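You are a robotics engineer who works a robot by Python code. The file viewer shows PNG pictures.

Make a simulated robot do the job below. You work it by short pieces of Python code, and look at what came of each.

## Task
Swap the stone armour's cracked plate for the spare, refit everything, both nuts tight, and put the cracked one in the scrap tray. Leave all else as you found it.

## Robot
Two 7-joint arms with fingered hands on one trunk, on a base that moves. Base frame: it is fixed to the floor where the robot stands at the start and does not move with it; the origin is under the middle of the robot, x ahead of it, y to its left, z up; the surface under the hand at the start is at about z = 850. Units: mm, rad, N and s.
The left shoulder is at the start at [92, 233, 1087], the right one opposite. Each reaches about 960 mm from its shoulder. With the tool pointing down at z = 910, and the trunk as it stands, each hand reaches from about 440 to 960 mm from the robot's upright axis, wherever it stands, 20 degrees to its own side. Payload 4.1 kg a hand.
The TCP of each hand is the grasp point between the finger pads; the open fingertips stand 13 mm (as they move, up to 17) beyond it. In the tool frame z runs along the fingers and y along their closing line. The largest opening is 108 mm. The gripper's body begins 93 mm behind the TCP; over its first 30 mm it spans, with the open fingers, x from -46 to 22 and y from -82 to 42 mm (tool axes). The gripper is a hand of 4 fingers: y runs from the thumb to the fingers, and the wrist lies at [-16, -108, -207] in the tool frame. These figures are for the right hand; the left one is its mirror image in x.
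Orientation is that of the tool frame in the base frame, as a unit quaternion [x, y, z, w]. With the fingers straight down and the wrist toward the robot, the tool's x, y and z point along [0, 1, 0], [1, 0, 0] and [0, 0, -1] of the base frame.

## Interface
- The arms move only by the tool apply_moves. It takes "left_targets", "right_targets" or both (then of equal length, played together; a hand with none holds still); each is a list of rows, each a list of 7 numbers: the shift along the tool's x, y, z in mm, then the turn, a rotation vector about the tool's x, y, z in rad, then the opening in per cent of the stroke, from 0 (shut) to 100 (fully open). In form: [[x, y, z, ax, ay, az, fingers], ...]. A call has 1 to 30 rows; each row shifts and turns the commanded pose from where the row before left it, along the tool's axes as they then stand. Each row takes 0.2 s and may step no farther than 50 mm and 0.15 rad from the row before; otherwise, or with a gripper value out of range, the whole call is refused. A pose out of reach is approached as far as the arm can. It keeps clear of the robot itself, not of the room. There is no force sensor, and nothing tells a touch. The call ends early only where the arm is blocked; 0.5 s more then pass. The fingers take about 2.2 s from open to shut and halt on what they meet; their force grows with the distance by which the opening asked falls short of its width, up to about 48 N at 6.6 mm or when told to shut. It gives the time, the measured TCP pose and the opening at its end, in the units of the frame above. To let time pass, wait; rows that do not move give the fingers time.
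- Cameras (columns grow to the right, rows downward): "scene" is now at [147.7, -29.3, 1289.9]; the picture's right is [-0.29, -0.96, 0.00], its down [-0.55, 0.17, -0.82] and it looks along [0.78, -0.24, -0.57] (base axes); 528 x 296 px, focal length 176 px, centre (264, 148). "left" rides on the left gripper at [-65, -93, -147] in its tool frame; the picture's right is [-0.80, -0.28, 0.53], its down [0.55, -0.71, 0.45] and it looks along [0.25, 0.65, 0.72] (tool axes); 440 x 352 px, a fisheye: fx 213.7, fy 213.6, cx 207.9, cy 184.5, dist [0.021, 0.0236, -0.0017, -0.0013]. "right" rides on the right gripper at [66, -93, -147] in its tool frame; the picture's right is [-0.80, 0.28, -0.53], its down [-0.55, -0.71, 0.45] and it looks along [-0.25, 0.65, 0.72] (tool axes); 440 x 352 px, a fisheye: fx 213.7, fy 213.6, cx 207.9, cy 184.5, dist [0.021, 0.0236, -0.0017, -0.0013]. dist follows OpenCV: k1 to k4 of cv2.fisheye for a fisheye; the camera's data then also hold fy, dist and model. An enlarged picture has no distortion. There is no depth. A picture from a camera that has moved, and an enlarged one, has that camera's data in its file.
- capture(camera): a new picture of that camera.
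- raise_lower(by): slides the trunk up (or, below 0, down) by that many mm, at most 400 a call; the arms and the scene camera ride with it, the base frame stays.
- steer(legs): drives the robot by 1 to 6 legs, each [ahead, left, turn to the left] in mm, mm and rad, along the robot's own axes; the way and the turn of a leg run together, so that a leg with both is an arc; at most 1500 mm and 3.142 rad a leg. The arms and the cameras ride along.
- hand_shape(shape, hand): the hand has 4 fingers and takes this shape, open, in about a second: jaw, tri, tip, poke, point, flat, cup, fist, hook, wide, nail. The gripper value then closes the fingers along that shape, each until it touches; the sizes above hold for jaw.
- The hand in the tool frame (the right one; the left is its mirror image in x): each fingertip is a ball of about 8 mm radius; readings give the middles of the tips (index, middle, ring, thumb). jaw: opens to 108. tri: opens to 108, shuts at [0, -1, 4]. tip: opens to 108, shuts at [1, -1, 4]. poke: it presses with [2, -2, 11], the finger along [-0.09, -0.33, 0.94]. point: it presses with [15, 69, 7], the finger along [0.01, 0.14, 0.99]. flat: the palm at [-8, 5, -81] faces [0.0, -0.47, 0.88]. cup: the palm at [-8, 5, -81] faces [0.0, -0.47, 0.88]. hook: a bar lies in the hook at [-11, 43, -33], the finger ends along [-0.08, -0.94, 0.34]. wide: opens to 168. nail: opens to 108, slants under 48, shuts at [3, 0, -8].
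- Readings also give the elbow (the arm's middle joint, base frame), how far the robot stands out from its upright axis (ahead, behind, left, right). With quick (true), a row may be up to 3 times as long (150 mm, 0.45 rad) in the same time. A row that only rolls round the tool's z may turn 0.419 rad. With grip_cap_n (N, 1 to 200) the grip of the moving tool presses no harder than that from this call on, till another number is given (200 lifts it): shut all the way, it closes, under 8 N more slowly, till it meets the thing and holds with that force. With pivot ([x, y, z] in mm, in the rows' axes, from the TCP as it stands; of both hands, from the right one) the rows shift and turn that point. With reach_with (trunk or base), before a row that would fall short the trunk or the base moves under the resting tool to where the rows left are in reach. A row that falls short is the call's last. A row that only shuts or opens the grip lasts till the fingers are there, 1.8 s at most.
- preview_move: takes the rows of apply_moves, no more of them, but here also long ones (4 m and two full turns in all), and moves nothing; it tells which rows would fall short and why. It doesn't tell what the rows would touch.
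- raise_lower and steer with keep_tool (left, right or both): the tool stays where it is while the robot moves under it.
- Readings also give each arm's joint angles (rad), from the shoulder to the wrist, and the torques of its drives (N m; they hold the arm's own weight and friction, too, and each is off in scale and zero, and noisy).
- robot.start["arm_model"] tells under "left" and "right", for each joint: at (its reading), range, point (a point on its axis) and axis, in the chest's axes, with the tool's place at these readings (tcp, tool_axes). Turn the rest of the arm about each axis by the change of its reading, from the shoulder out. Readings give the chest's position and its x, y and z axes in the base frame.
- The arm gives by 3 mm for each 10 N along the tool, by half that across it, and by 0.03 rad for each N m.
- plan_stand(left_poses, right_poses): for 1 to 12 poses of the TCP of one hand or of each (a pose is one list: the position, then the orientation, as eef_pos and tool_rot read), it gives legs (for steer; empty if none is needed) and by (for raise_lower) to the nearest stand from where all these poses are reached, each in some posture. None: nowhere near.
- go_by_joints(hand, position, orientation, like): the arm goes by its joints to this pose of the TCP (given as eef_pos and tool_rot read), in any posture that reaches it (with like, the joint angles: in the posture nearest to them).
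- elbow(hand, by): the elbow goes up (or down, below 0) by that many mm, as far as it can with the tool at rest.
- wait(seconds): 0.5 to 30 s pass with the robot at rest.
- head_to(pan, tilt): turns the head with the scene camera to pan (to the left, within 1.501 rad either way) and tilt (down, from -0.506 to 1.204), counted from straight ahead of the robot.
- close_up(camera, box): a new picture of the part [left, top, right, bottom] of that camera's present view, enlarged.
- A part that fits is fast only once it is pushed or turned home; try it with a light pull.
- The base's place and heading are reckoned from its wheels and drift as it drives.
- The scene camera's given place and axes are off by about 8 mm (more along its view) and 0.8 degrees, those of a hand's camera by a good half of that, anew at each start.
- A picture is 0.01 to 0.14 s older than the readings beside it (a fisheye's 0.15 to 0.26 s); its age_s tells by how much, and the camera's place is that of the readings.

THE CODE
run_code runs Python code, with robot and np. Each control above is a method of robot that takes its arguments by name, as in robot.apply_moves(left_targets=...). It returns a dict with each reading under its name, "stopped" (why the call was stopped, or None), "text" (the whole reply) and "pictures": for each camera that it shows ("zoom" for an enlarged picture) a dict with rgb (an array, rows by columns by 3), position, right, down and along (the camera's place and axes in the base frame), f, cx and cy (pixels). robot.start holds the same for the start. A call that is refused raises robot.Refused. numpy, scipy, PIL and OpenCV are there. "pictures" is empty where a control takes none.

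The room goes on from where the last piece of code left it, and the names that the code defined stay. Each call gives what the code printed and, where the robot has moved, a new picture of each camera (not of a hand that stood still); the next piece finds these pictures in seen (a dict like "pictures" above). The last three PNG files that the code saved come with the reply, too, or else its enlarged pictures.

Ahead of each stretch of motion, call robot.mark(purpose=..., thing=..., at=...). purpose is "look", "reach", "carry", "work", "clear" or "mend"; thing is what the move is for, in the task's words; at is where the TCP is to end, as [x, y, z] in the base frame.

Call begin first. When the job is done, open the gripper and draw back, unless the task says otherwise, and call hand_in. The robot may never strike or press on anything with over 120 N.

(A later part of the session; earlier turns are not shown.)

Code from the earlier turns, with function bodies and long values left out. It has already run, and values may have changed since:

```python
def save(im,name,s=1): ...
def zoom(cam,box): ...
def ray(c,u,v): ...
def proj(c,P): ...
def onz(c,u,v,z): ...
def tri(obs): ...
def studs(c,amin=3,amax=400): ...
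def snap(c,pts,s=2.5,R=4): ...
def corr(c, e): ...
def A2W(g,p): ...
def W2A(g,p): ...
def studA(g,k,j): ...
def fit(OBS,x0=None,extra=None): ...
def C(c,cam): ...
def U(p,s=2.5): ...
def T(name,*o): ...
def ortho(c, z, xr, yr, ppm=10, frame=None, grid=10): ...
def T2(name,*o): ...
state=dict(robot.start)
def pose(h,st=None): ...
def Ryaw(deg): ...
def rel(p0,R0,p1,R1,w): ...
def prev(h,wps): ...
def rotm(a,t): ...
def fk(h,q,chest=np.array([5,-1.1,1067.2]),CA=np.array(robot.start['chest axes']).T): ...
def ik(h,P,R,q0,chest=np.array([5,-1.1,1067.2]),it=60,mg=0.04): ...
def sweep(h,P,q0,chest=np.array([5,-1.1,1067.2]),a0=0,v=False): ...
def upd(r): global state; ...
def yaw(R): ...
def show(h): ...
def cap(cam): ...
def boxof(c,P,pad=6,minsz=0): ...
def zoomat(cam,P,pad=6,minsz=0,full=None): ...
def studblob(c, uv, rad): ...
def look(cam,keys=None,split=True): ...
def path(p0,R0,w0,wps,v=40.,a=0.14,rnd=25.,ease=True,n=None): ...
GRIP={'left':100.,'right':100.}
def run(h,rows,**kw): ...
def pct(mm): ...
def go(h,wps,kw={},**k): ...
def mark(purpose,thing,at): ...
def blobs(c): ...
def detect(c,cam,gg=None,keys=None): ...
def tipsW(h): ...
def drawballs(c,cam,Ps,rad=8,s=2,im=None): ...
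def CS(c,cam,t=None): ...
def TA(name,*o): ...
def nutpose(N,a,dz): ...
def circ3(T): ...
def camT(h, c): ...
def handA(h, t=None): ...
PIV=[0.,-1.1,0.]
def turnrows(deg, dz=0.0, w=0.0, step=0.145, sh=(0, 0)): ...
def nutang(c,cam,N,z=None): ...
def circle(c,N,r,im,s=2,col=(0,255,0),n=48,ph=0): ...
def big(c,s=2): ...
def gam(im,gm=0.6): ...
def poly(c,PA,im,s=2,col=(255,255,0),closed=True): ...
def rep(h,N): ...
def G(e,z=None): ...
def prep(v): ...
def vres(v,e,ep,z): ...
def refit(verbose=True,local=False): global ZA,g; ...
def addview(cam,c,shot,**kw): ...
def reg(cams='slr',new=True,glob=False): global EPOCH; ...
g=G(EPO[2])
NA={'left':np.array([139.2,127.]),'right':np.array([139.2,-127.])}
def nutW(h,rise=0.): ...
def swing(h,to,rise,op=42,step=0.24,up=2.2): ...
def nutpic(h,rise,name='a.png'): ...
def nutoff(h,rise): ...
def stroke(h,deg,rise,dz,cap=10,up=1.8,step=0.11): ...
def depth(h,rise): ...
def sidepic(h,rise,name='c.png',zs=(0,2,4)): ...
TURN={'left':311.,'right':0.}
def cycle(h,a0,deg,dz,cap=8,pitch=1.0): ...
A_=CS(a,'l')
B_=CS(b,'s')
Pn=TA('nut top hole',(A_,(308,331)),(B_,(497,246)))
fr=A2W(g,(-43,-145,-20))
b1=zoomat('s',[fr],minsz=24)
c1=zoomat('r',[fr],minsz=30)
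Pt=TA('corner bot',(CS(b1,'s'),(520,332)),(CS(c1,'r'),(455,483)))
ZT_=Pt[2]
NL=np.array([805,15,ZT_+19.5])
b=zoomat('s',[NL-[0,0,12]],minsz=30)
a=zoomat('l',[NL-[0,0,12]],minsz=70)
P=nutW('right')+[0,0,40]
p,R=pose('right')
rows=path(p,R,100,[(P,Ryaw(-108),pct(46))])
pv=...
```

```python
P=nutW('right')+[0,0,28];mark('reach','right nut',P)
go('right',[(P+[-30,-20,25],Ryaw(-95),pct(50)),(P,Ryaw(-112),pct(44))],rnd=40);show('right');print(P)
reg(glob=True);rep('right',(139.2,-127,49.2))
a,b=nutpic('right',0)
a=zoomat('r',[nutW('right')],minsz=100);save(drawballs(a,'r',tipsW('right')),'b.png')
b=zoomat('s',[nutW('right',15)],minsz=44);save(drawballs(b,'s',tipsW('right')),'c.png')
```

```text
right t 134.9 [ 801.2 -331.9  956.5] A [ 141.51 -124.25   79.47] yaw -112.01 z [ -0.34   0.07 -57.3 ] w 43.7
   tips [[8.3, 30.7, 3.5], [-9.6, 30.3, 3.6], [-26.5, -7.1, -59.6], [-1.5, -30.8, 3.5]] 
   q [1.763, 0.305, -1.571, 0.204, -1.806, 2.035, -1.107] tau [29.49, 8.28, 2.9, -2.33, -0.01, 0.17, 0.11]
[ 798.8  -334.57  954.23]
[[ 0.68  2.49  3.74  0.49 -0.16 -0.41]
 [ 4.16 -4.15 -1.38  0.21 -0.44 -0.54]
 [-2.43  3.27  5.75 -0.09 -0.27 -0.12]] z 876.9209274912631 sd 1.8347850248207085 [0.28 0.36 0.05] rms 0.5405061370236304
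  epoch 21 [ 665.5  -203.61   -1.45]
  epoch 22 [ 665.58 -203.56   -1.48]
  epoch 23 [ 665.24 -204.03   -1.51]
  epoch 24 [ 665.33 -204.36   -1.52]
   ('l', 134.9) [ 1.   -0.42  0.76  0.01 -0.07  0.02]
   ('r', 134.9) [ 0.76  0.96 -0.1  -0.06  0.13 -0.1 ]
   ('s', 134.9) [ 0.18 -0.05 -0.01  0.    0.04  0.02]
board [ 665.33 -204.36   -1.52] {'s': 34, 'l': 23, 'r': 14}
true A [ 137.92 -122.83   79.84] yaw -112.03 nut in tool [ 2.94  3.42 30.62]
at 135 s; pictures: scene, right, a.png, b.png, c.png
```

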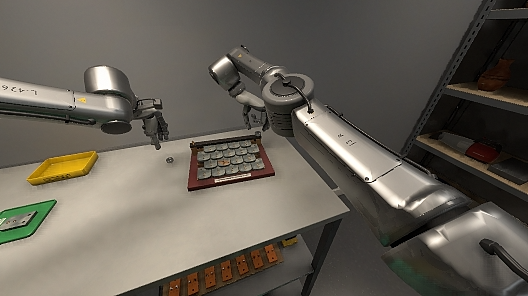

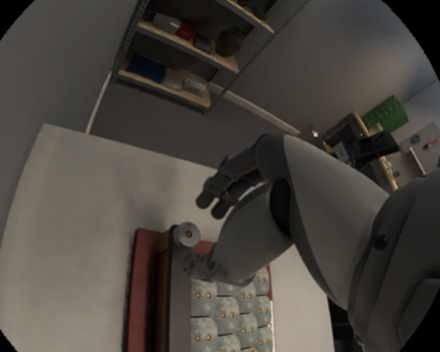

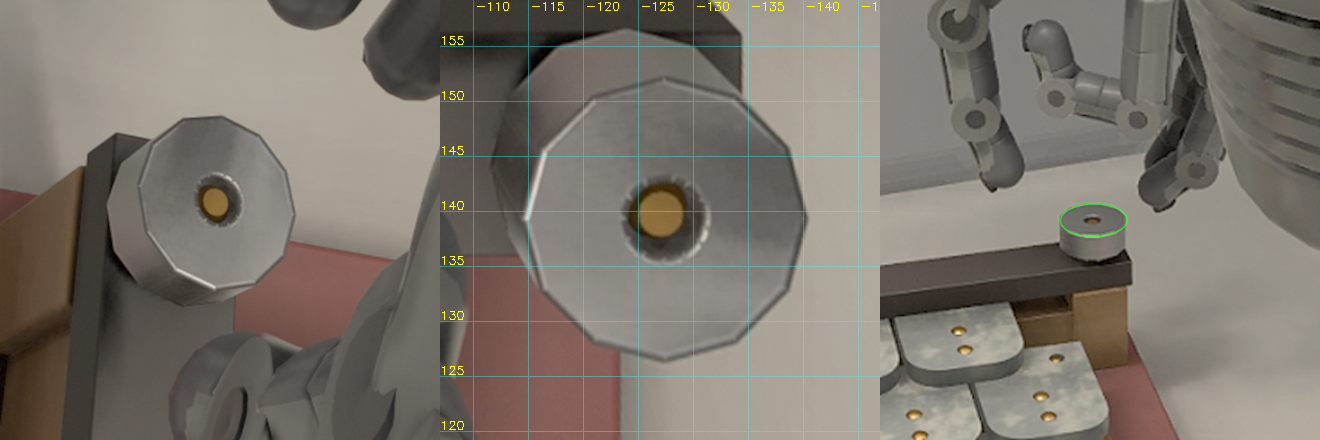

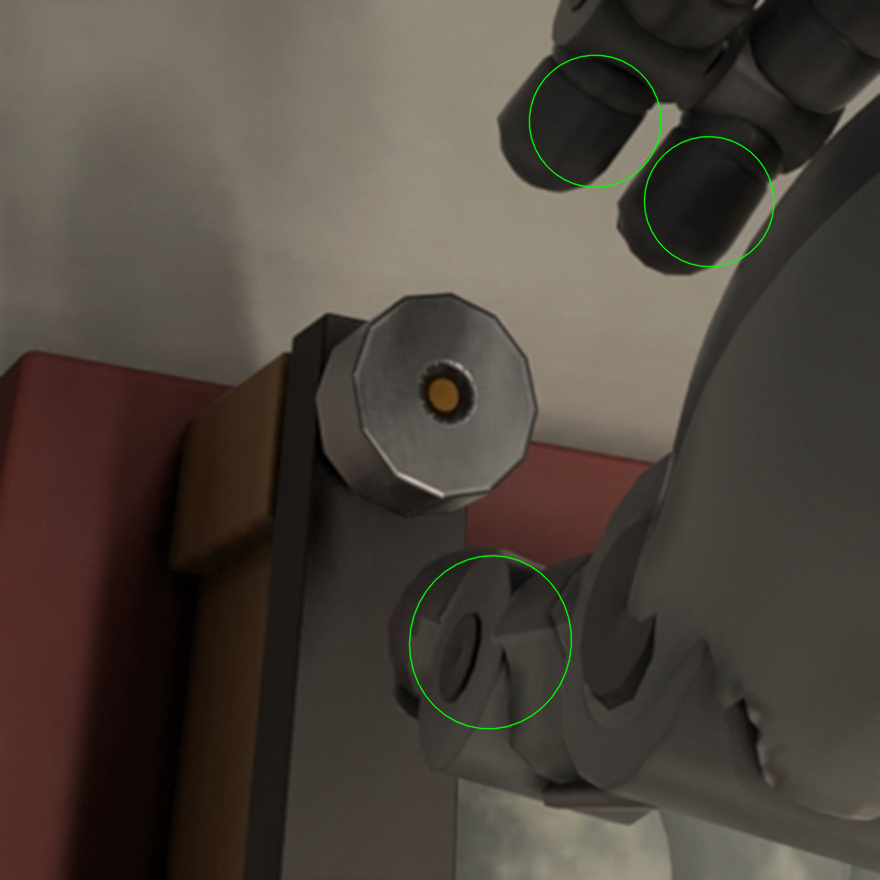

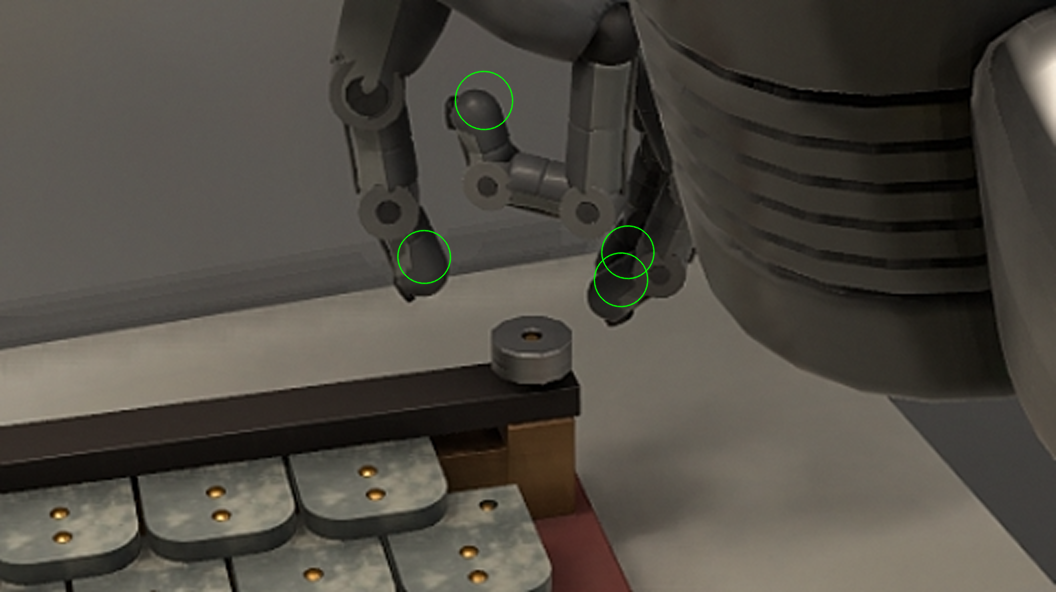

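```python
def goTrue(h,P,R1,w,kw={},via=[],**k):
    # move so that the camera-true pose arrives at P,R1
    p,R=handA(h);return run(h,path(p,R,GRIP[h],via+[(P,R1,w)],**k),**kw)
R1=Ryaw(-106);P=nutW('right')+[0,0,1.8]-R1.apply(PIV);mark('reach','right nut',P)
goTrue('right',P,R1,pct(38),via=[(P+[0,0,14],R1,pct(42))],v=12)
reg();rep('right',(139.2,-127,49.2));show('right')
a=zoomat('r',[nutW('right')],minsz=90);save(gam(drawballs(a,'r',tipsW('right'))),'b.png')
b=zoomat('s',[nutW('right',5)],minsz=36);save(gam(big(b)),'c.png')
```

```text
board [ 665.09 -204.43   -1.53] {'s': 34, 'l': 23, 'r': 15}
true A [ 138.68 -128.45   49.28] yaw -106.28 nut in tool [ 0.13 -1.53  0.09]
right t 136.2 [ 800.8 -338.3  927.7] A [ 139.23 -130.2    50.78] yaw -106.21 z [  0.47   0.05 -57.3 ] w 36.7
   tips [[9.2, 25.8, 5.0], [-9.9, 26.4, 4.2], [-26.5, -7.1, -59.6], [-2.4, -24.5, 2.8]] 
   q [1.765, 0.408, -1.759, 0.463, -1.599, 1.923, -1.025] tau [27.68, 6.8, 4.43, -2.79, 0.53, 0.05, 0.0]
at 136 s; pictures: scene, right, b.png, c.png
```

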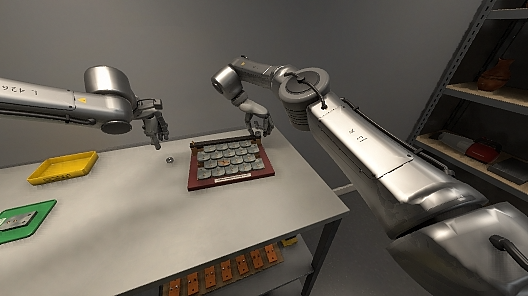

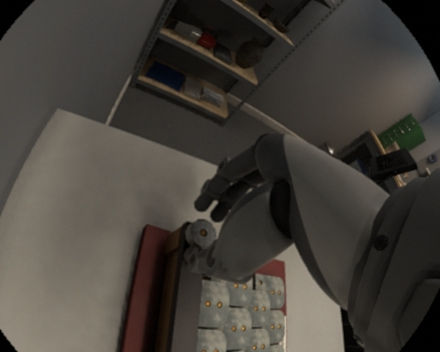

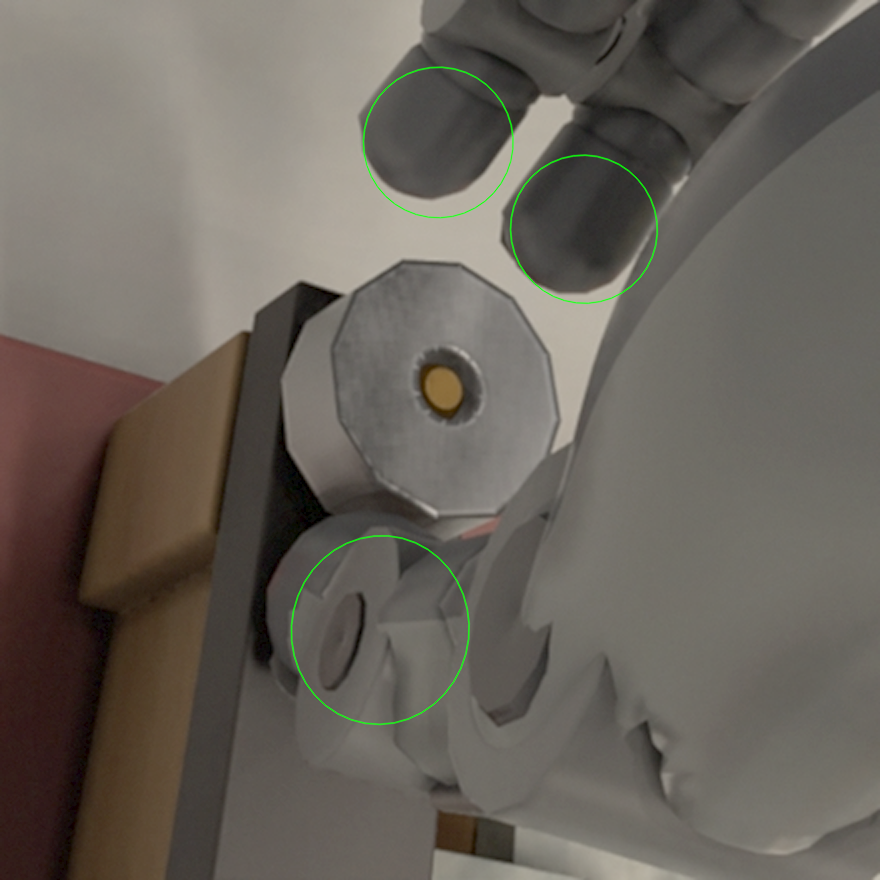

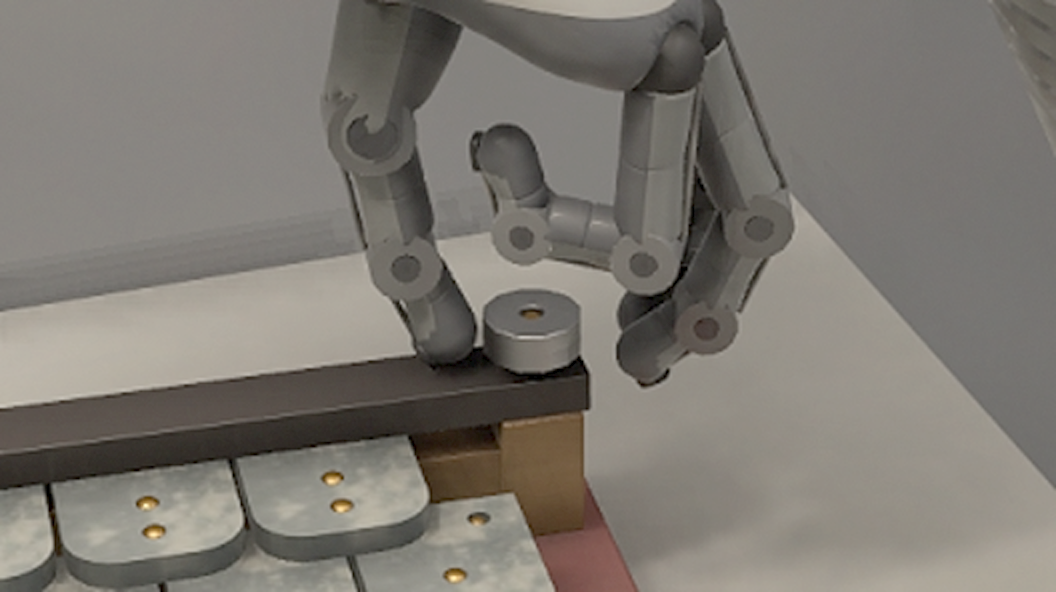

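```python
print(a.get('age_s'),cap('r').get('age_s'),state['time'])
upd(robot.wait(seconds=0.5));show('right')
reg();rep('right',(139.2,-127,49.2))
a2=zoomat('r',[nutW('right')],minsz=90);save(gam(drawballs(a2,'r',tipsW('right'))),'b.png');print(a2['age_s'],a['cx'],a2['cx'],a['cy'],a2['cy'])
```

```text
0.228 0.228 136.2
right t 136.7 [ 800.8 -338.6  928.2] A [ 139.24 -130.5    51.28] yaw -106.21 z [  0.49   0.16 -57.3 ] w 36.7
   tips [[9.2, 25.8, 5.0], [-9.9, 26.4, 4.2], [-26.5, -7.1, -59.6], [-1.5, -27.6, 2.4]] 
   q [1.765, 0.412, -1.758, 0.464, -1.599, 1.923, -1.023] tau [27.27, 6.04, 3.99, -2.55, 0.66, 0.08, -0.06]
board [ 665.19 -204.42   -1.53] {'s': 34, 'l': 23, 'r': 15}
true A [ 138.62 -128.63   49.89] yaw -106.25 nut in tool [ 0.14 -1.72  0.71]
0.207 241.6 241.5 -24.4 -28.8
at 137 s; pictures: scene, b.png
```

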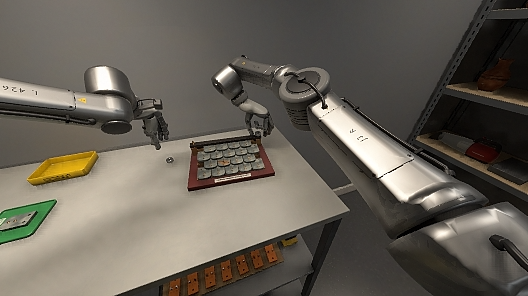

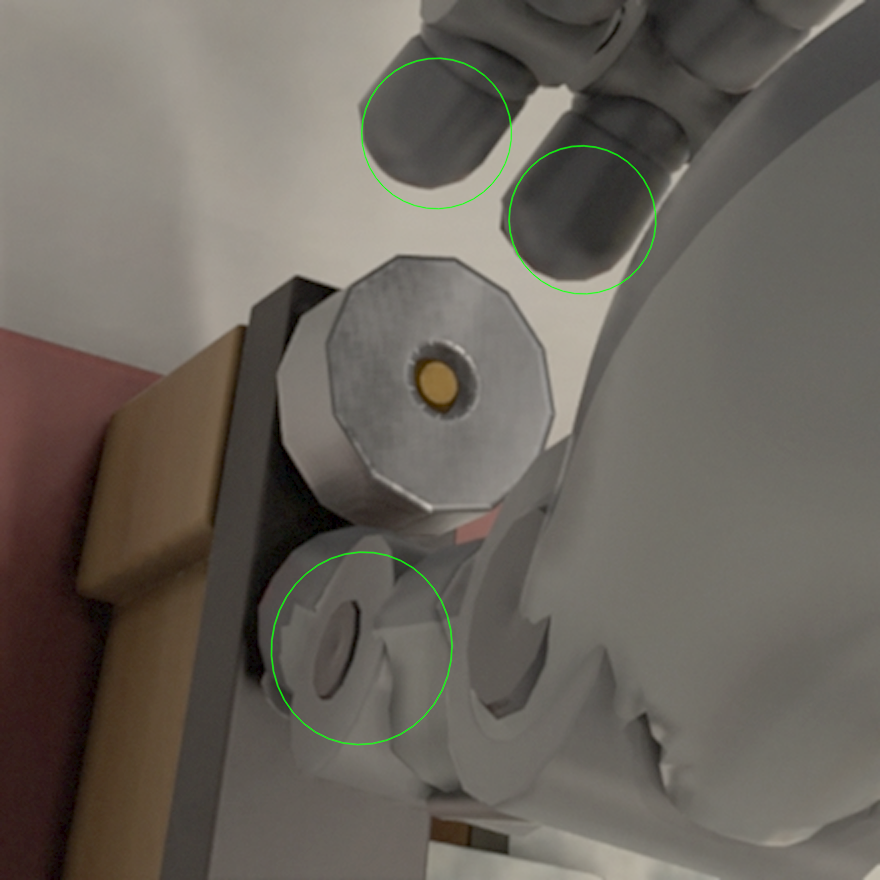

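```python
stroke('right',122,0,0.6,cap=22,up=2.0,step=0.11);TURN['right']+=114
reg();rep('right',(139.2,-127,49.5));show('right')
_=nutpic('right',0.3)
```

```text
corr [ 0.14 -0.62 -1.29] w 22.0 21.3 chest [44.7, -150.2, 1065.9] q [1.63, 1.009, -1.532, 1.304, -1.553, 0.878, -2.724]
board [ 663.71 -204.59   -1.04] {'s': 34, 'l': 23, 'r': 22}
true A [ 139.41 -127.36   51.56] yaw 15.12 nut in tool [ 0.4  -0.1   2.06]
right t 142.5 [ 799.6 -335.5  928.7] A [ 138.25 -128.41   51.78] yaw 16.01 z [  0.02  -0.16 -57.3 ] w 21.3
   tips [[9.0, 15.7, 2.4], [-9.3, 16.4, 1.4], [-27.6, -4.7, -71.0], [0.5, -16.3, 1.6]] 
   q [1.63, 1.009, -1.532, 1.304, -1.553, 0.878, -2.724] tau [24.58, 6.71, 8.92, -3.56, 0.01, -0.88, 0.0]
at 142 s; pictures: scene, right, a.png
```

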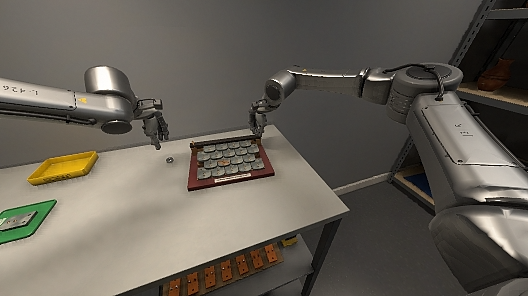

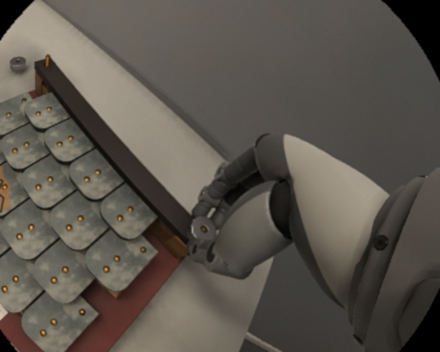

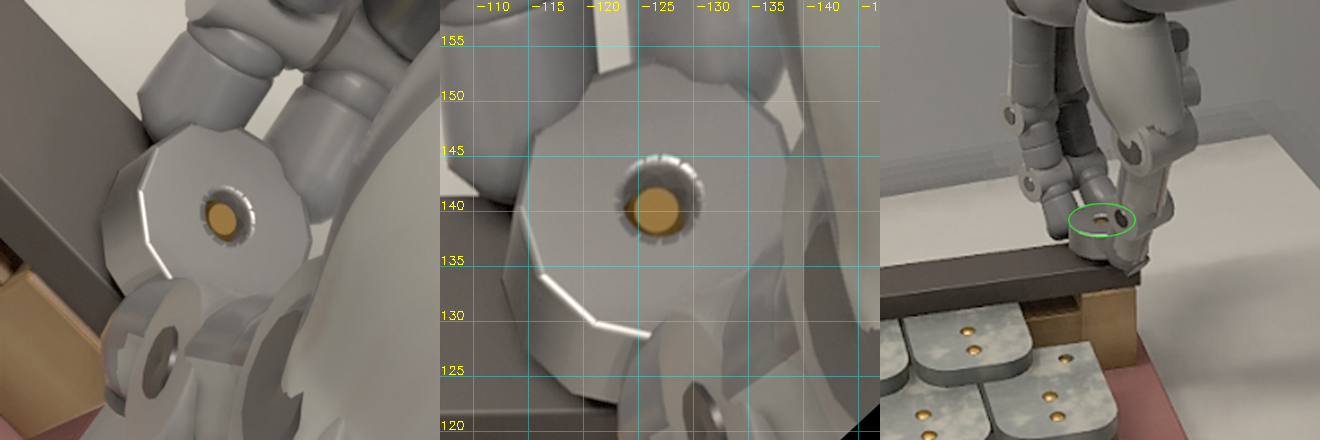

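```python
NUS=np.array([1.,1.,1.,.004,.004,.004])
def cycle(h,a0,deg,dz,cap=8,pitch=1.0,cams='s'):
    rise=TURN[h]/360*pitch
    swing(h,a0,rise,op=40);reg(cams+h[0])
    stroke(h,deg,rise,dz,cap=cap,step=0.125,up=2.0);TURN[h]+=deg-3*np.sign(deg)
    reg(cams+h[0]);rep(h,(*NA[h],49.2+TURN[h]/360*pitch));print('turned',TURN[h],state[h+'_joint torques'])
for i in range(5):
    cycle('right',-106,125,0.4)
_=nutpic('right',2.0)
```

```text
swing err [ 3.63 -0.14  0.36] 0.015482365858673575 [0.13 0.1 ] w 39.0 chest [45.1, -149.7, 1066.4]
board [ 666.04 -204.83   -1.63] {'s': 34, 'r': 15}
corr [-1.1   2.36 -0.9 ] w 23.6 21.9 chest [44.6, -149.0, 1066.0] q [1.618, 1.018, -1.529, 1.297, -1.515, 0.852, -2.805]
board [ 664.62 -204.8    -1.38] {'s': 34, 'r': 26}
true A [ 139.52 -129.26   51.51] yaw 18.33 nut in tool [2.24 0.45 1.65]
turned 236.0 [26.27, 5.8, 9.76, -2.67, 0.57, -1.03, 0.14]
swing err [ 0.19  1.48 -0.28] 0.1283157700944031 [-0.31  0.27] w 41.3 chest [45.2, -149.6, 1064.1]
board [ 665.68 -205.35   -1.63] {'s': 34, 'r': 14}
corr [ 1.51  2.58 -2.05] w 17.4 18.7 chest [45.9, -149.5, 1067.3] q [1.627, 1.016, -1.539, 1.286, -1.485, 0.86, -2.831]
board [ 663.79 -203.83   -1.77] {'s': 34, 'r': 26}
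true A [ 141.22 -127.3    53.28] yaw 19.01 nut in tool [ 0.98 -1.78  3.09]
turned 358.0 [25.55, 9.72, 9.35, -4.82, -0.13, -0.23, -0.12]
swing err [ 0.   -0.86  1.18] -0.09795081590876009 [-0.15 -0.21] w 41.5 chest [46.2, -149.2, 1067.3]
board [ 665.32 -205.49   -2.17] {'s': 34, 'r': 14}
corr [ 1.06  1.34 -0.32] w 16.8 18.5 chest [46.1, -149.5, 1066.9] q [1.627, 1.019, -1.538, 1.299, -1.501, 0.855, -2.81]
board [ 663.1  -204.45   -1.97] {'s': 34, 'r': 26}
true A [ 141.35 -127.12   51.47] yaw 18.37 nut in tool [ 0.86 -1.98  0.93]
turned 480.0 [24.76, 9.62, 8.66, -4.26, 0.09, -0.01, -0.15]
swing err [ 2.34 -1.79  0.05] -0.09805983589816947 [-0.23  0.03] w 39.9 chest [44.8, -147.6, 1066.5]
board [ 665.31 -206.15   -2.4 ] {'s': 34, 'r': 15}
corr [-0.56  0.5  -1.49] w 18.2 15.0 chest [45.3, -149.0, 1065.1] q [1.637, 1.019, -1.548, 1.29, -1.478, 0.859, -2.829]
board [ 663.81 -204.22   -2.12] {'s': 34, 'r': 26}
true A [ 141.22 -127.96   54.06] yaw 19.03 nut in tool [ 1.61 -1.53  3.2 ]
turned 602.0 [25.22, 7.63, 9.48, -2.16, 0.96, -0.03, -0.05]
swing err [-1.52 -0.67 -1.09] 0.015372141031107844 [0. 0.] w 41.4 chest [45.5, -148.0, 1065.5]
board [ 663.6  -205.16   -2.32] {'s': 34, 'r': 13}
corr [ 2.36  0.73 -2.04] w 19.1 19.1 chest [43.3, -149.0, 1065.1] q [1.641, 1.019, -1.559, 1.293, -1.475, 0.85, -2.82]
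board [ 663.8  -204.06   -2.08] {'s': 34, 'r': 26}
true A [ 140.15 -124.77   54.73] yaw 18.93 nut in tool [-1.76 -1.68  3.51]
turned 724.0 [25.73, 10.01, 9.44, -5.31, -0.41, -0.96, -0.22]
at 194 s; pictures: scene, right, a.png
```

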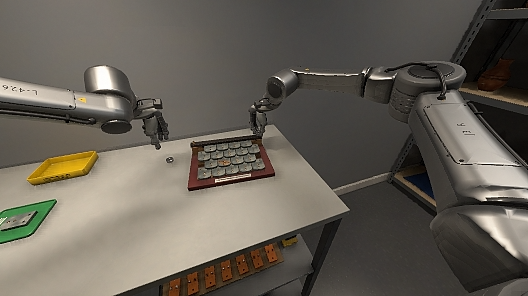

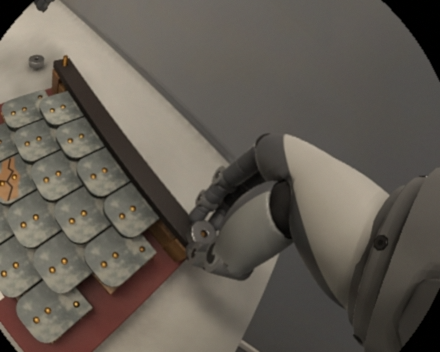

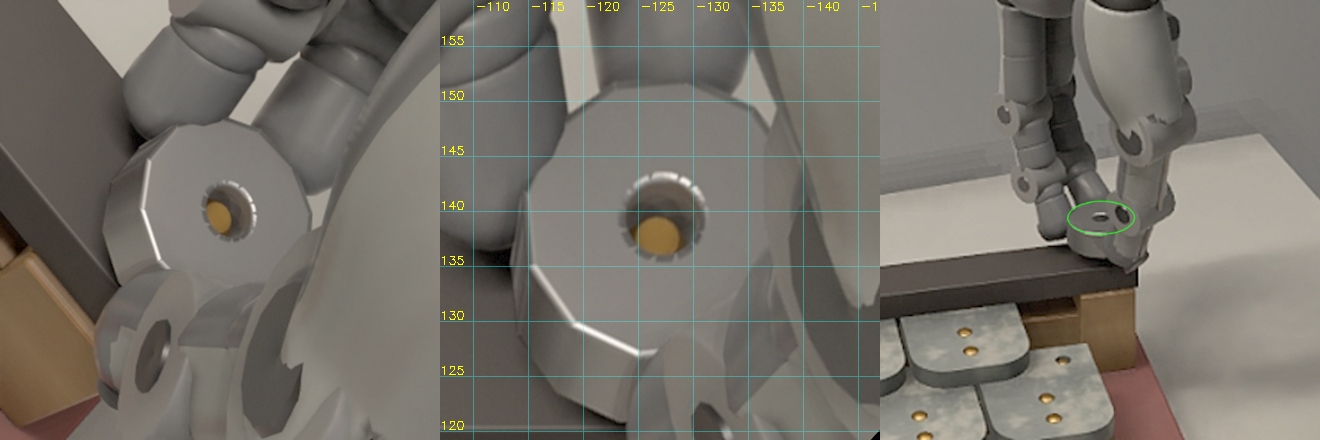

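```python
for i in range(6):
    cycle('right',-107,127,0.4 if i<5 else 1.0)
_=nutpic('right',4.0);show('right')
b=zoomat('s',[nutW('right',5)],minsz=24);save(gam(big(b)),'c.png')
```

```text
swing err [ 1.23 -2.12 -1.43] -0.13491024586996048 [-0.24 -0.08] w 41.2 chest [45.2, -148.4, 1064.7]
board [ 664.5  -205.31   -2.28] {'s': 34, 'r': 15}
corr [-0.88 -0.39 -2.  ] w 18.3 17.1 chest [45.4, -149.5, 1067.6] q [1.641, 1.023, -1.566, 1.299, -1.468, 0.836, -2.841]
board [ 663.24 -203.88   -2.08] {'s': 34, 'r': 26}
true A [ 141.31 -126.97   54.46] yaw 19.81 nut in tool [ 0.76 -1.98  2.9 ]
turned 848.0 [25.94, 8.31, 10.03, -4.76, 0.09, -1.05, -0.08]
swing err [-0.63 -1.31 -0.38] -0.49204877230751265 [-0.45  0.07] w 40.2 chest [46.2, -148.9, 1066.1]
board [ 665.42 -207.4    -2.64] {'s': 34, 'r': 15}
corr [ 2.62  1.91 -0.32] w 17.3 15.5 chest [46.1, -148.9, 1066.2] q [1.644, 1.021, -1.573, 1.29, -1.459, 0.838, -2.848]
board [ 663.44 -204.04   -2.07] {'s': 34, 'r': 26}
true A [ 142.42 -127.2    52.74] yaw 19.71 nut in tool [ 1.38 -2.92  0.84]
turned 972.0 [24.63, 9.87, 8.67, -4.19, 0.08, -0.17, -0.18]
swing err [ 0.05 -4.77  0.38] -0.4921694131224399 [-0.34  0.05] w 40.5 chest [46.7, -147.9, 1065.1]
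board [ 664.83 -207.61   -2.56] {'s': 34, 'r': 15}
corr [-0.01 -1.27 -0.66] w 18.5 16.8 chest [46.2, -148.1, 1065.1] q [1.655, 1.023, -1.587, 1.293, -1.443, 0.836, -2.854]
board [ 663.67 -204.41   -1.99] {'s': 34, 'r': 27}
true A [ 139.   -127.84   55.36] yaw 19.77 nut in tool [0.69 0.5  3.12]
turned 1096.0 [25.44, 7.55, 9.0, -3.65, 0.19, -0.51, -0.07]
swing err [ 1.85 -0.28  0.13] -0.3790227932759507 [0.02 0.11] w 40.9 chest [45.2, -148.3, 1066.2]
board [ 664.77 -206.41   -2.47] {'s': 34, 'r': 13}
corr [ 0.28  3.37 -0.45] w 17.0 16.5 chest [45.4, -148.6, 1067.2] q [1.655, 1.023, -1.595, 1.295, -1.445, 0.829, -2.841]
board [ 662.93 -205.25   -2.6 ] {'s': 34, 'r': 26}
true A [ 141.42 -125.47   54.95] yaw 19.47 nut in tool [-0.6  -2.63  2.37]
turned 1220.0 [23.78, 10.51, 7.79, -5.85, -0.58, -0.22, -0.26]
swing err [-0.01 -2.11 -0.41] 0.318266274136235 [0. 0.] w 41.1 chest [44.8, -147.8, 1065.9]
board [ 662.48 -205.82   -2.65] {'s': 34, 'r': 15}
corr [-0.72 -0.46 -0.94] w 19.2 19.1 chest [44.5, -150.0, 1064.8] q [1.672, 1.031, -1.616, 1.309, -1.445, 0.815, -2.845]
board [ 662.88 -204.37   -2.49] {'s': 34, 'r': 26}
true A [ 140.13 -129.6    54.17] yaw 19.85 nut in tool [2.77 0.11 1.2 ]
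turned 1344.0 [25.16, 7.47, 9.85, -3.37, 0.55, -0.65, -0.04]
swing err [ 0.99  1.75 -0.45] -0.02338773648088477 [-0.63  0.44] w 40.7 chest [45.4, -148.4, 1065.7]
board [ 663.13 -206.02   -2.7 ] {'s': 34, 'r': 14}
corr [ 0.35  3.58 -1.95] w 16.5 16.2 chest [45.0, -148.5, 1065.4] q [1.667, 1.028, -1.611, 1.293, -1.41, 0.827, -2.866]
board [ 662.41 -204.34   -2.56] {'s': 34, 'r': 27}
true A [ 139.22 -127.1    56.3 ] yaw 19.97 nut in tool [0.06 0.05 3.03]
turned 1468.0 [26.83, 10.12, 9.85, -6.18, -0.2, -0.9, -0.2]
right t 253.0 [ 795.9 -338.1  934. ] A [ 139.32 -127.68   57.08] yaw 20.21 z [ -0.72   0.37 -57.29] w 16.2
   tips [[10.7, 12.8, 4.3], [-8.1, 15.1, 4.6], [-26.5, -4.6, -70.4], [-1.8, -19.4, 3.1]] 
   q [1.667, 1.028, -1.611, 1.293, -1.41, 0.827, -2.866] tau [26.83, 10.12, 9.85, -6.18, -0.2, -0.9, -0.2]
at 253 s; pictures: scene, a.png, c.png
```

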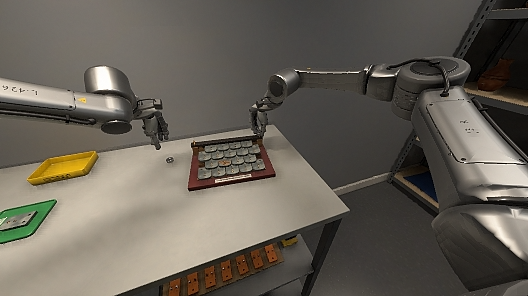

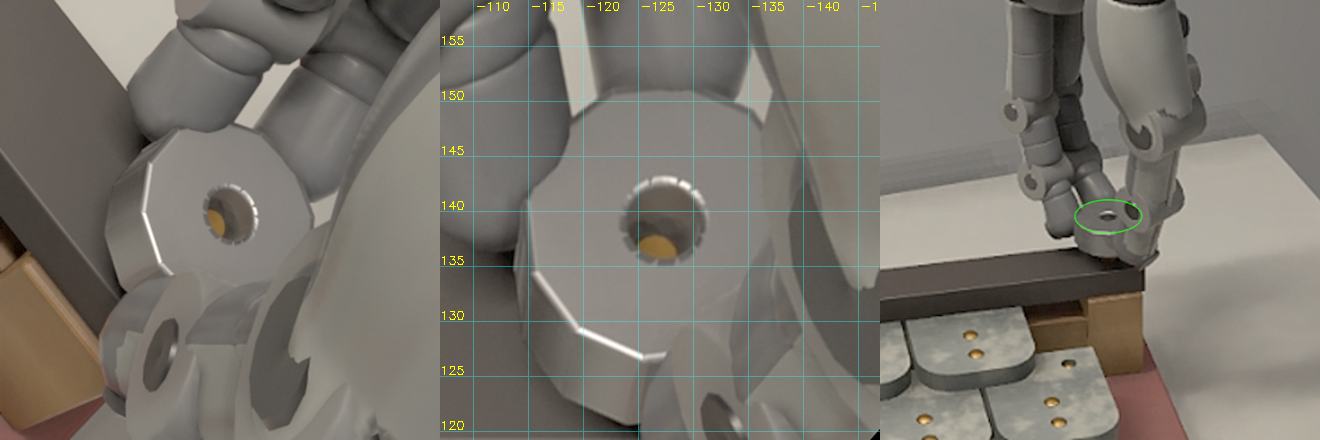

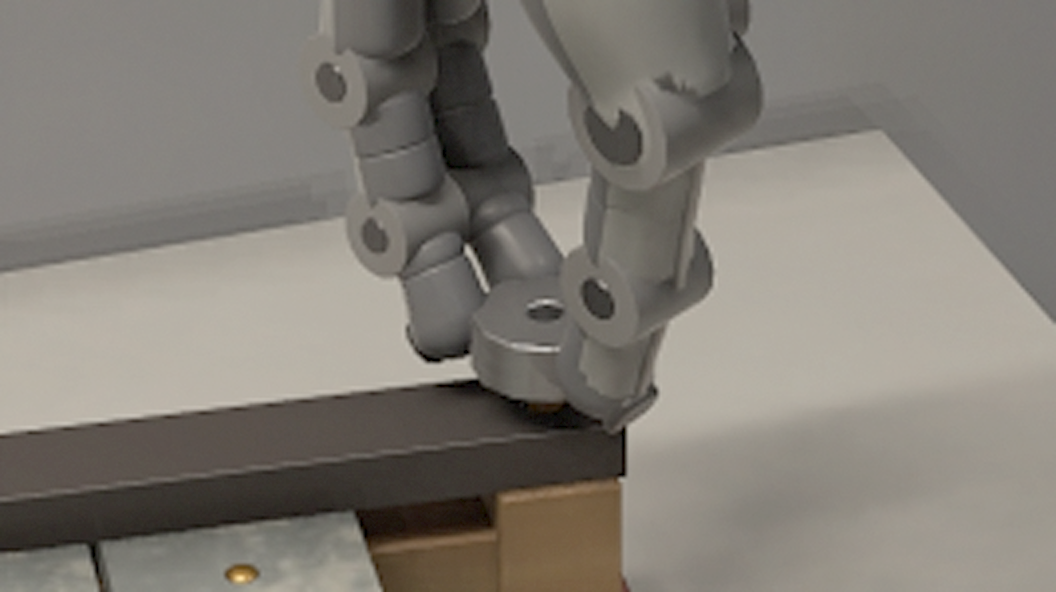

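```python
cycle('right',-100,115,1.5)
_=nutpic('right',4.0,'b.png')
mark('carry','right nut',pose('right')[0]+[0,0,5])
run('right',[[0,0,-2,0,0,0,0],[0,0,-2.5,0,0,0,0],[0,0,0,0,0,0,0]]);reg('sr');rep('right',(139.2,-127,53.2));show('right')
_=nutpic('right',4.0)
b=zoomat('s',[nutW('right',5)],minsz=24);save(gam(big(b)),'c.png')
```

```text
swing err [ 2.78 -0.7   0.7 ] 0.24427714318217397 [ 0.23 -0.02] w 40.3 chest [45.5, -148.4, 1065.3]
board [ 664.76 -206.23   -2.78] {'s': 34, 'r': 12}
corr [ 1.45  2.24 -0.42] w 14.1 12.9 chest [44.9, -148.6, 1066.1] q [1.731, 1.019, -1.695, 1.314, -1.459, 0.806, -2.712]
board [ 663.72 -207.67   -2.9 ] {'s': 34, 'r': 26}
true A [ 140.81 -123.34   56.35] yaw 14.79 nut in tool [-3.01 -2.65  2.75]
turned 1580.0 [25.34, 8.47, 8.52, -5.99, -0.64, -0.79, 0.02]
board [ 663.92 -207.07   -2.91] {'s': 34, 'r': 26}
true A [ 140.83 -124.41   61.66] yaw 14.90 nut in tool [-2.02 -2.36  8.44]
right t 264.8 [ 798.5 -339.1  938.6] A [ 141.11 -125.03   61.68] yaw 14.95 z [ -0.02   0.16 -57.3 ] w 12.6
   tips [[9.6, 6.8, 3.3], [-9.1, 11.9, 3.8], [-28.0, -5.0, -71.1], [-0.4, -20.0, 2.7]] 
   q [1.731, 1.021, -1.689, 1.309, -1.45, 0.813, -2.721] tau [26.7, 7.08, 9.22, -5.5, -0.13, -1.02, -0.07]
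at 265 s; pictures: scene, right, b.png, a.png, c.png
```

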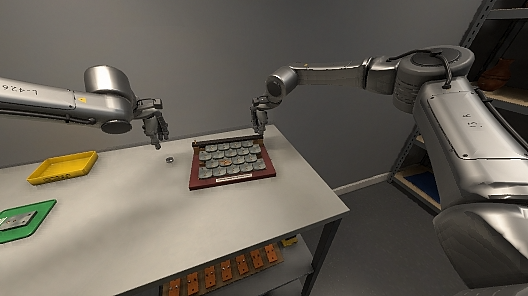

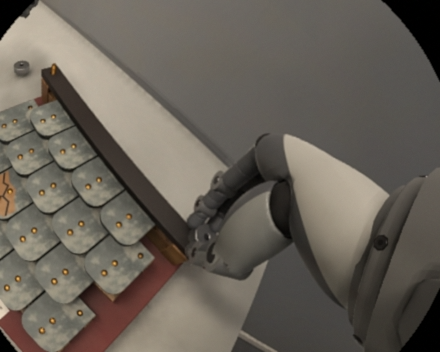

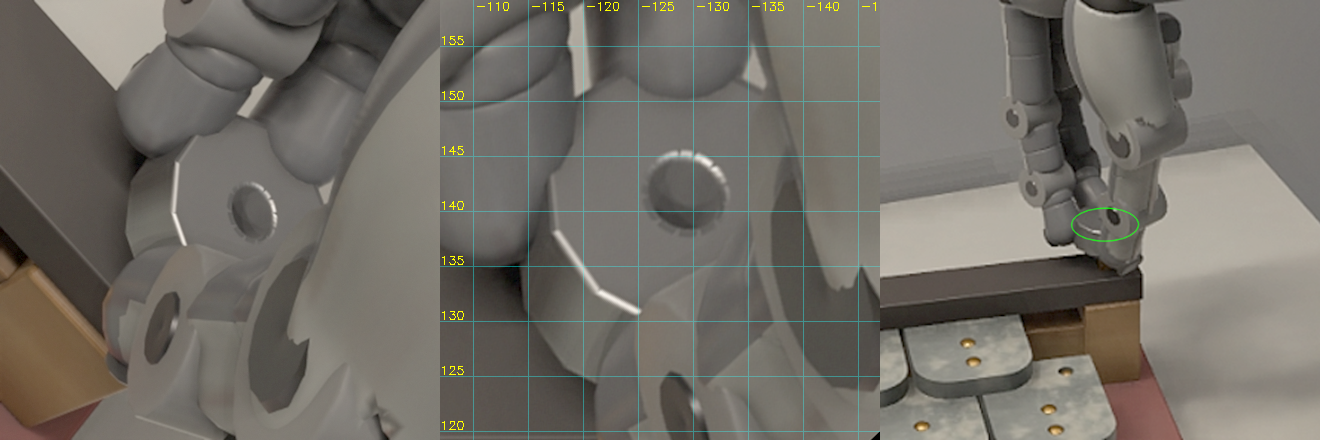

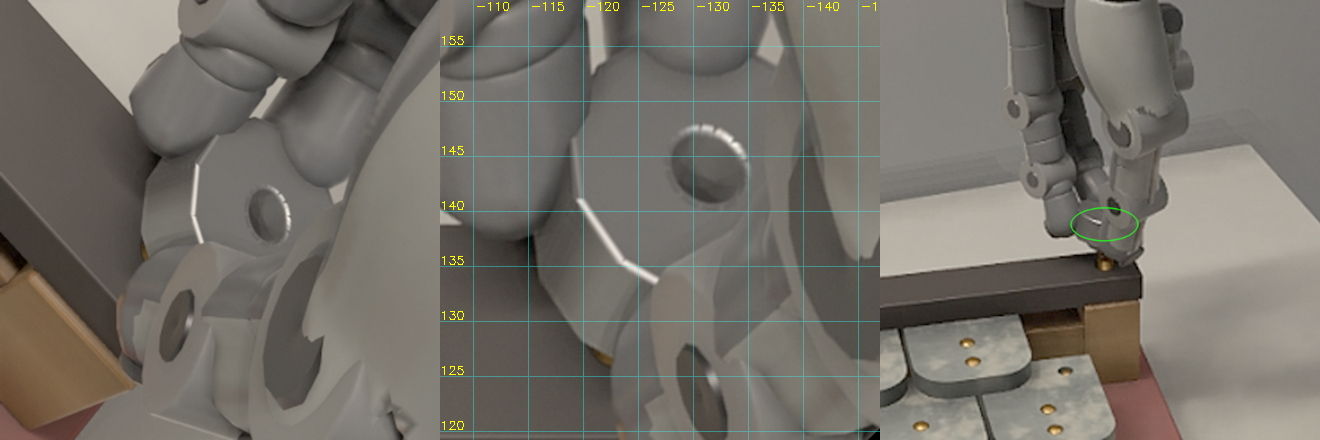

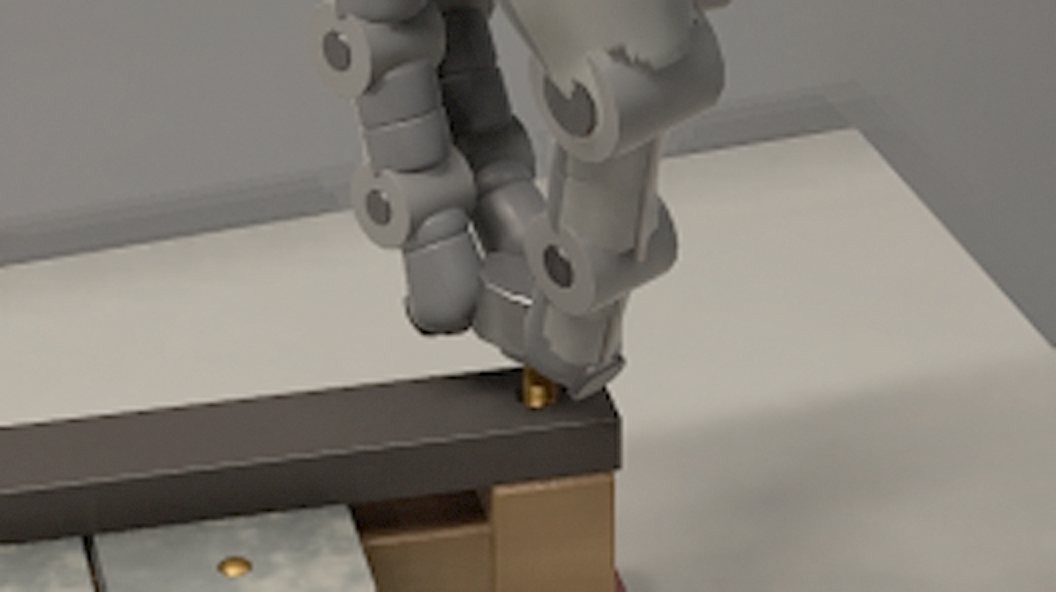

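```python
mark('carry','right nut',pose('right')[0]+[0,0,18])
run('right',[[0,0,-4,0,0,0,0],[0,0,-6,0,0,0,0],[0,0,-8,0,0,0,0],[0,0,0,0,0,0,0]]);reg('sr');show('right')
N=nutW('right',22)
a=zoomat('r',[N],minsz=70);save(gam(big(a)),'a.png')
b=zoomat('s',[N],minsz=30);save(gam(big(b)),'b.png')
```

```text
board [ 663.66 -206.99   -2.9 ] {'s': 34, 'r': 26}
right t 266.9 [ 799.2 -341.6  957.8] A [ 142.18 -127.57   80.88] yaw 14.79 z [  0.07   0.09 -57.3 ] w 12.7
   tips [[9.5, 5.9, 3.9], [-8.8, 13.0, 3.8], [-28.0, -4.9, -69.8], [-1.1, -19.5, 3.0]] 
   q [1.751, 1.028, -1.676, 1.297, -1.435, 0.845, -2.74] tau [25.56, 4.71, 9.08, -3.63, 0.68, -0.83, 0.09]
at 267 s; pictures: scene, right, a.png, b.png
```

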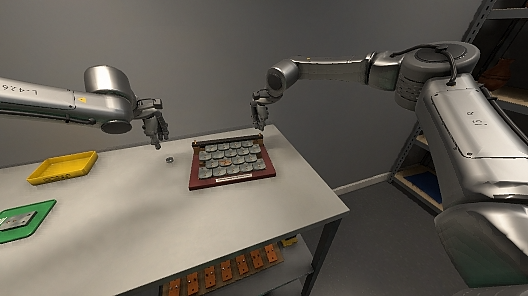

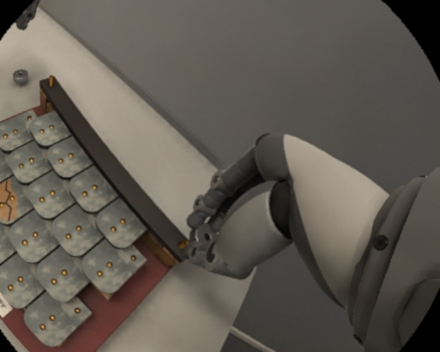

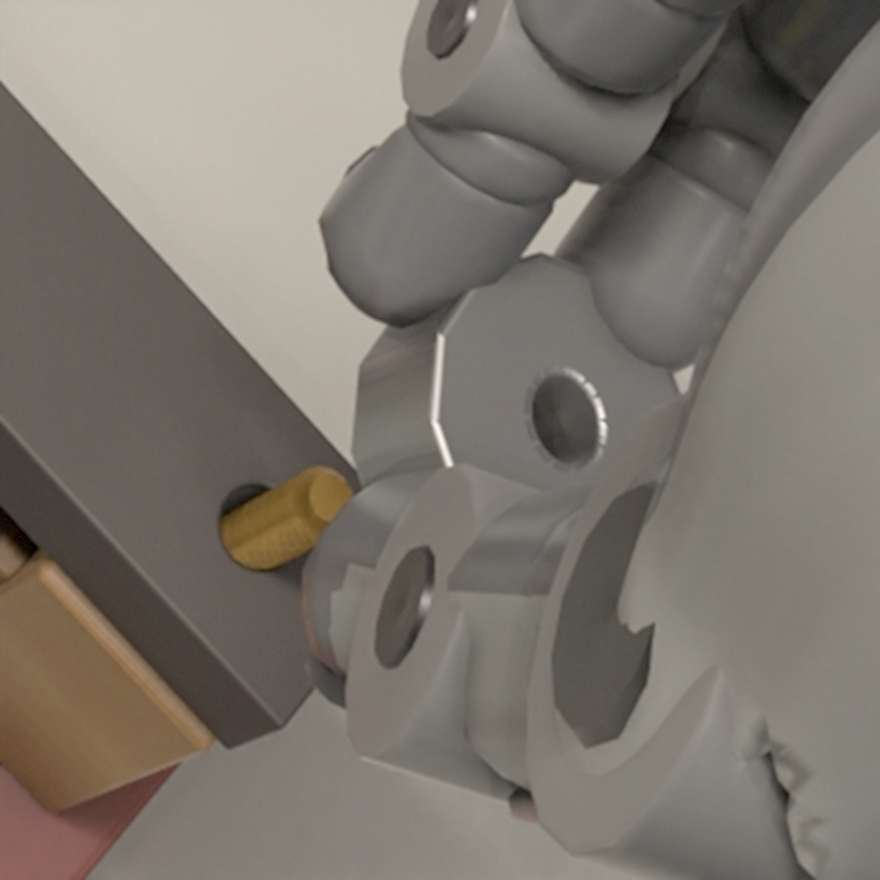

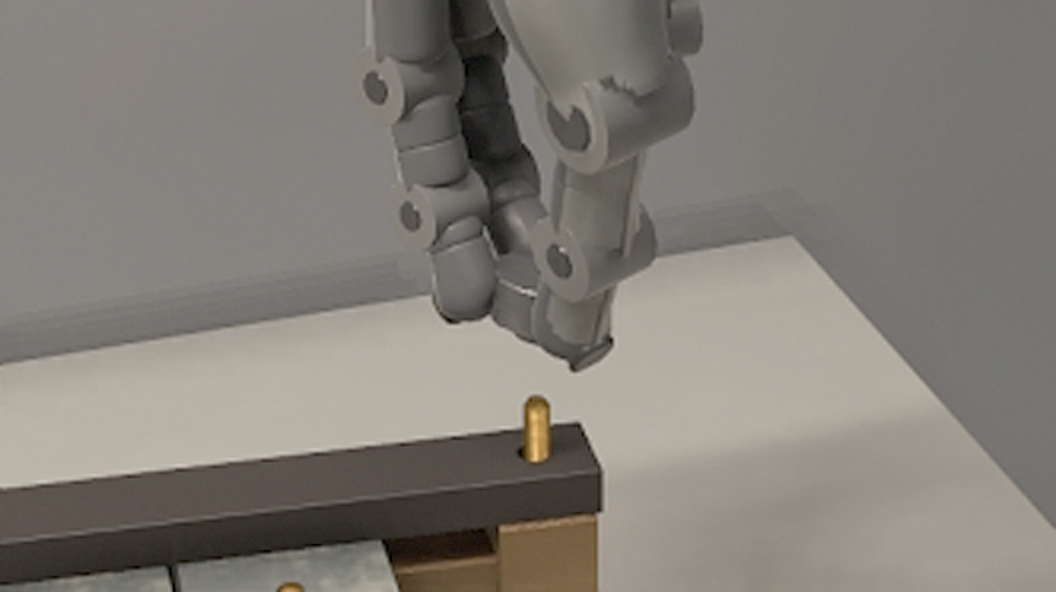

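```python
NRP=np.array([790,-412,ZT_+19.0]);mark('carry','right nut',NRP)
p,R=pose('right')
go('right',[(np.array([792,-408,950]),Ryaw(10),0),(NRP+[0,0,8],Ryaw(10),0)],v=22,rnd=35)
p,R=pose('right');run('right',[[0,0,(p[2]-NRP[2])*k,0,0,0,0] for k in (.5,.3,.2,0)]);show('right')
a=zoomat('r',[NRP-[0,0,10]],minsz=70);save(gam(big(a)),'a.png')
b=zoomat('s',[NRP-[0,0,10]],minsz=30);save(gam(big(b)),'b.png')
```

```text
right t 270.3 [ 792.3 -412.6  868.3] A [ 138.89 -198.83   -8.62] yaw 10.30 z [ -0.04  -0.41 -57.3 ] w 12.7
   tips [[9.5, 5.9, 3.9], [-8.8, 13.0, 3.8], [-28.0, -4.9, -69.8], [-1.1, -19.5, 3.0]] 
   q [1.623, 1.107, -1.737, 1.353, -1.536, 0.703, -2.669] tau [26.03, 5.42, 9.66, -2.82, 0.81, -0.65, 0.03]
at 270 s; pictures: scene, right, a.png, b.png
```

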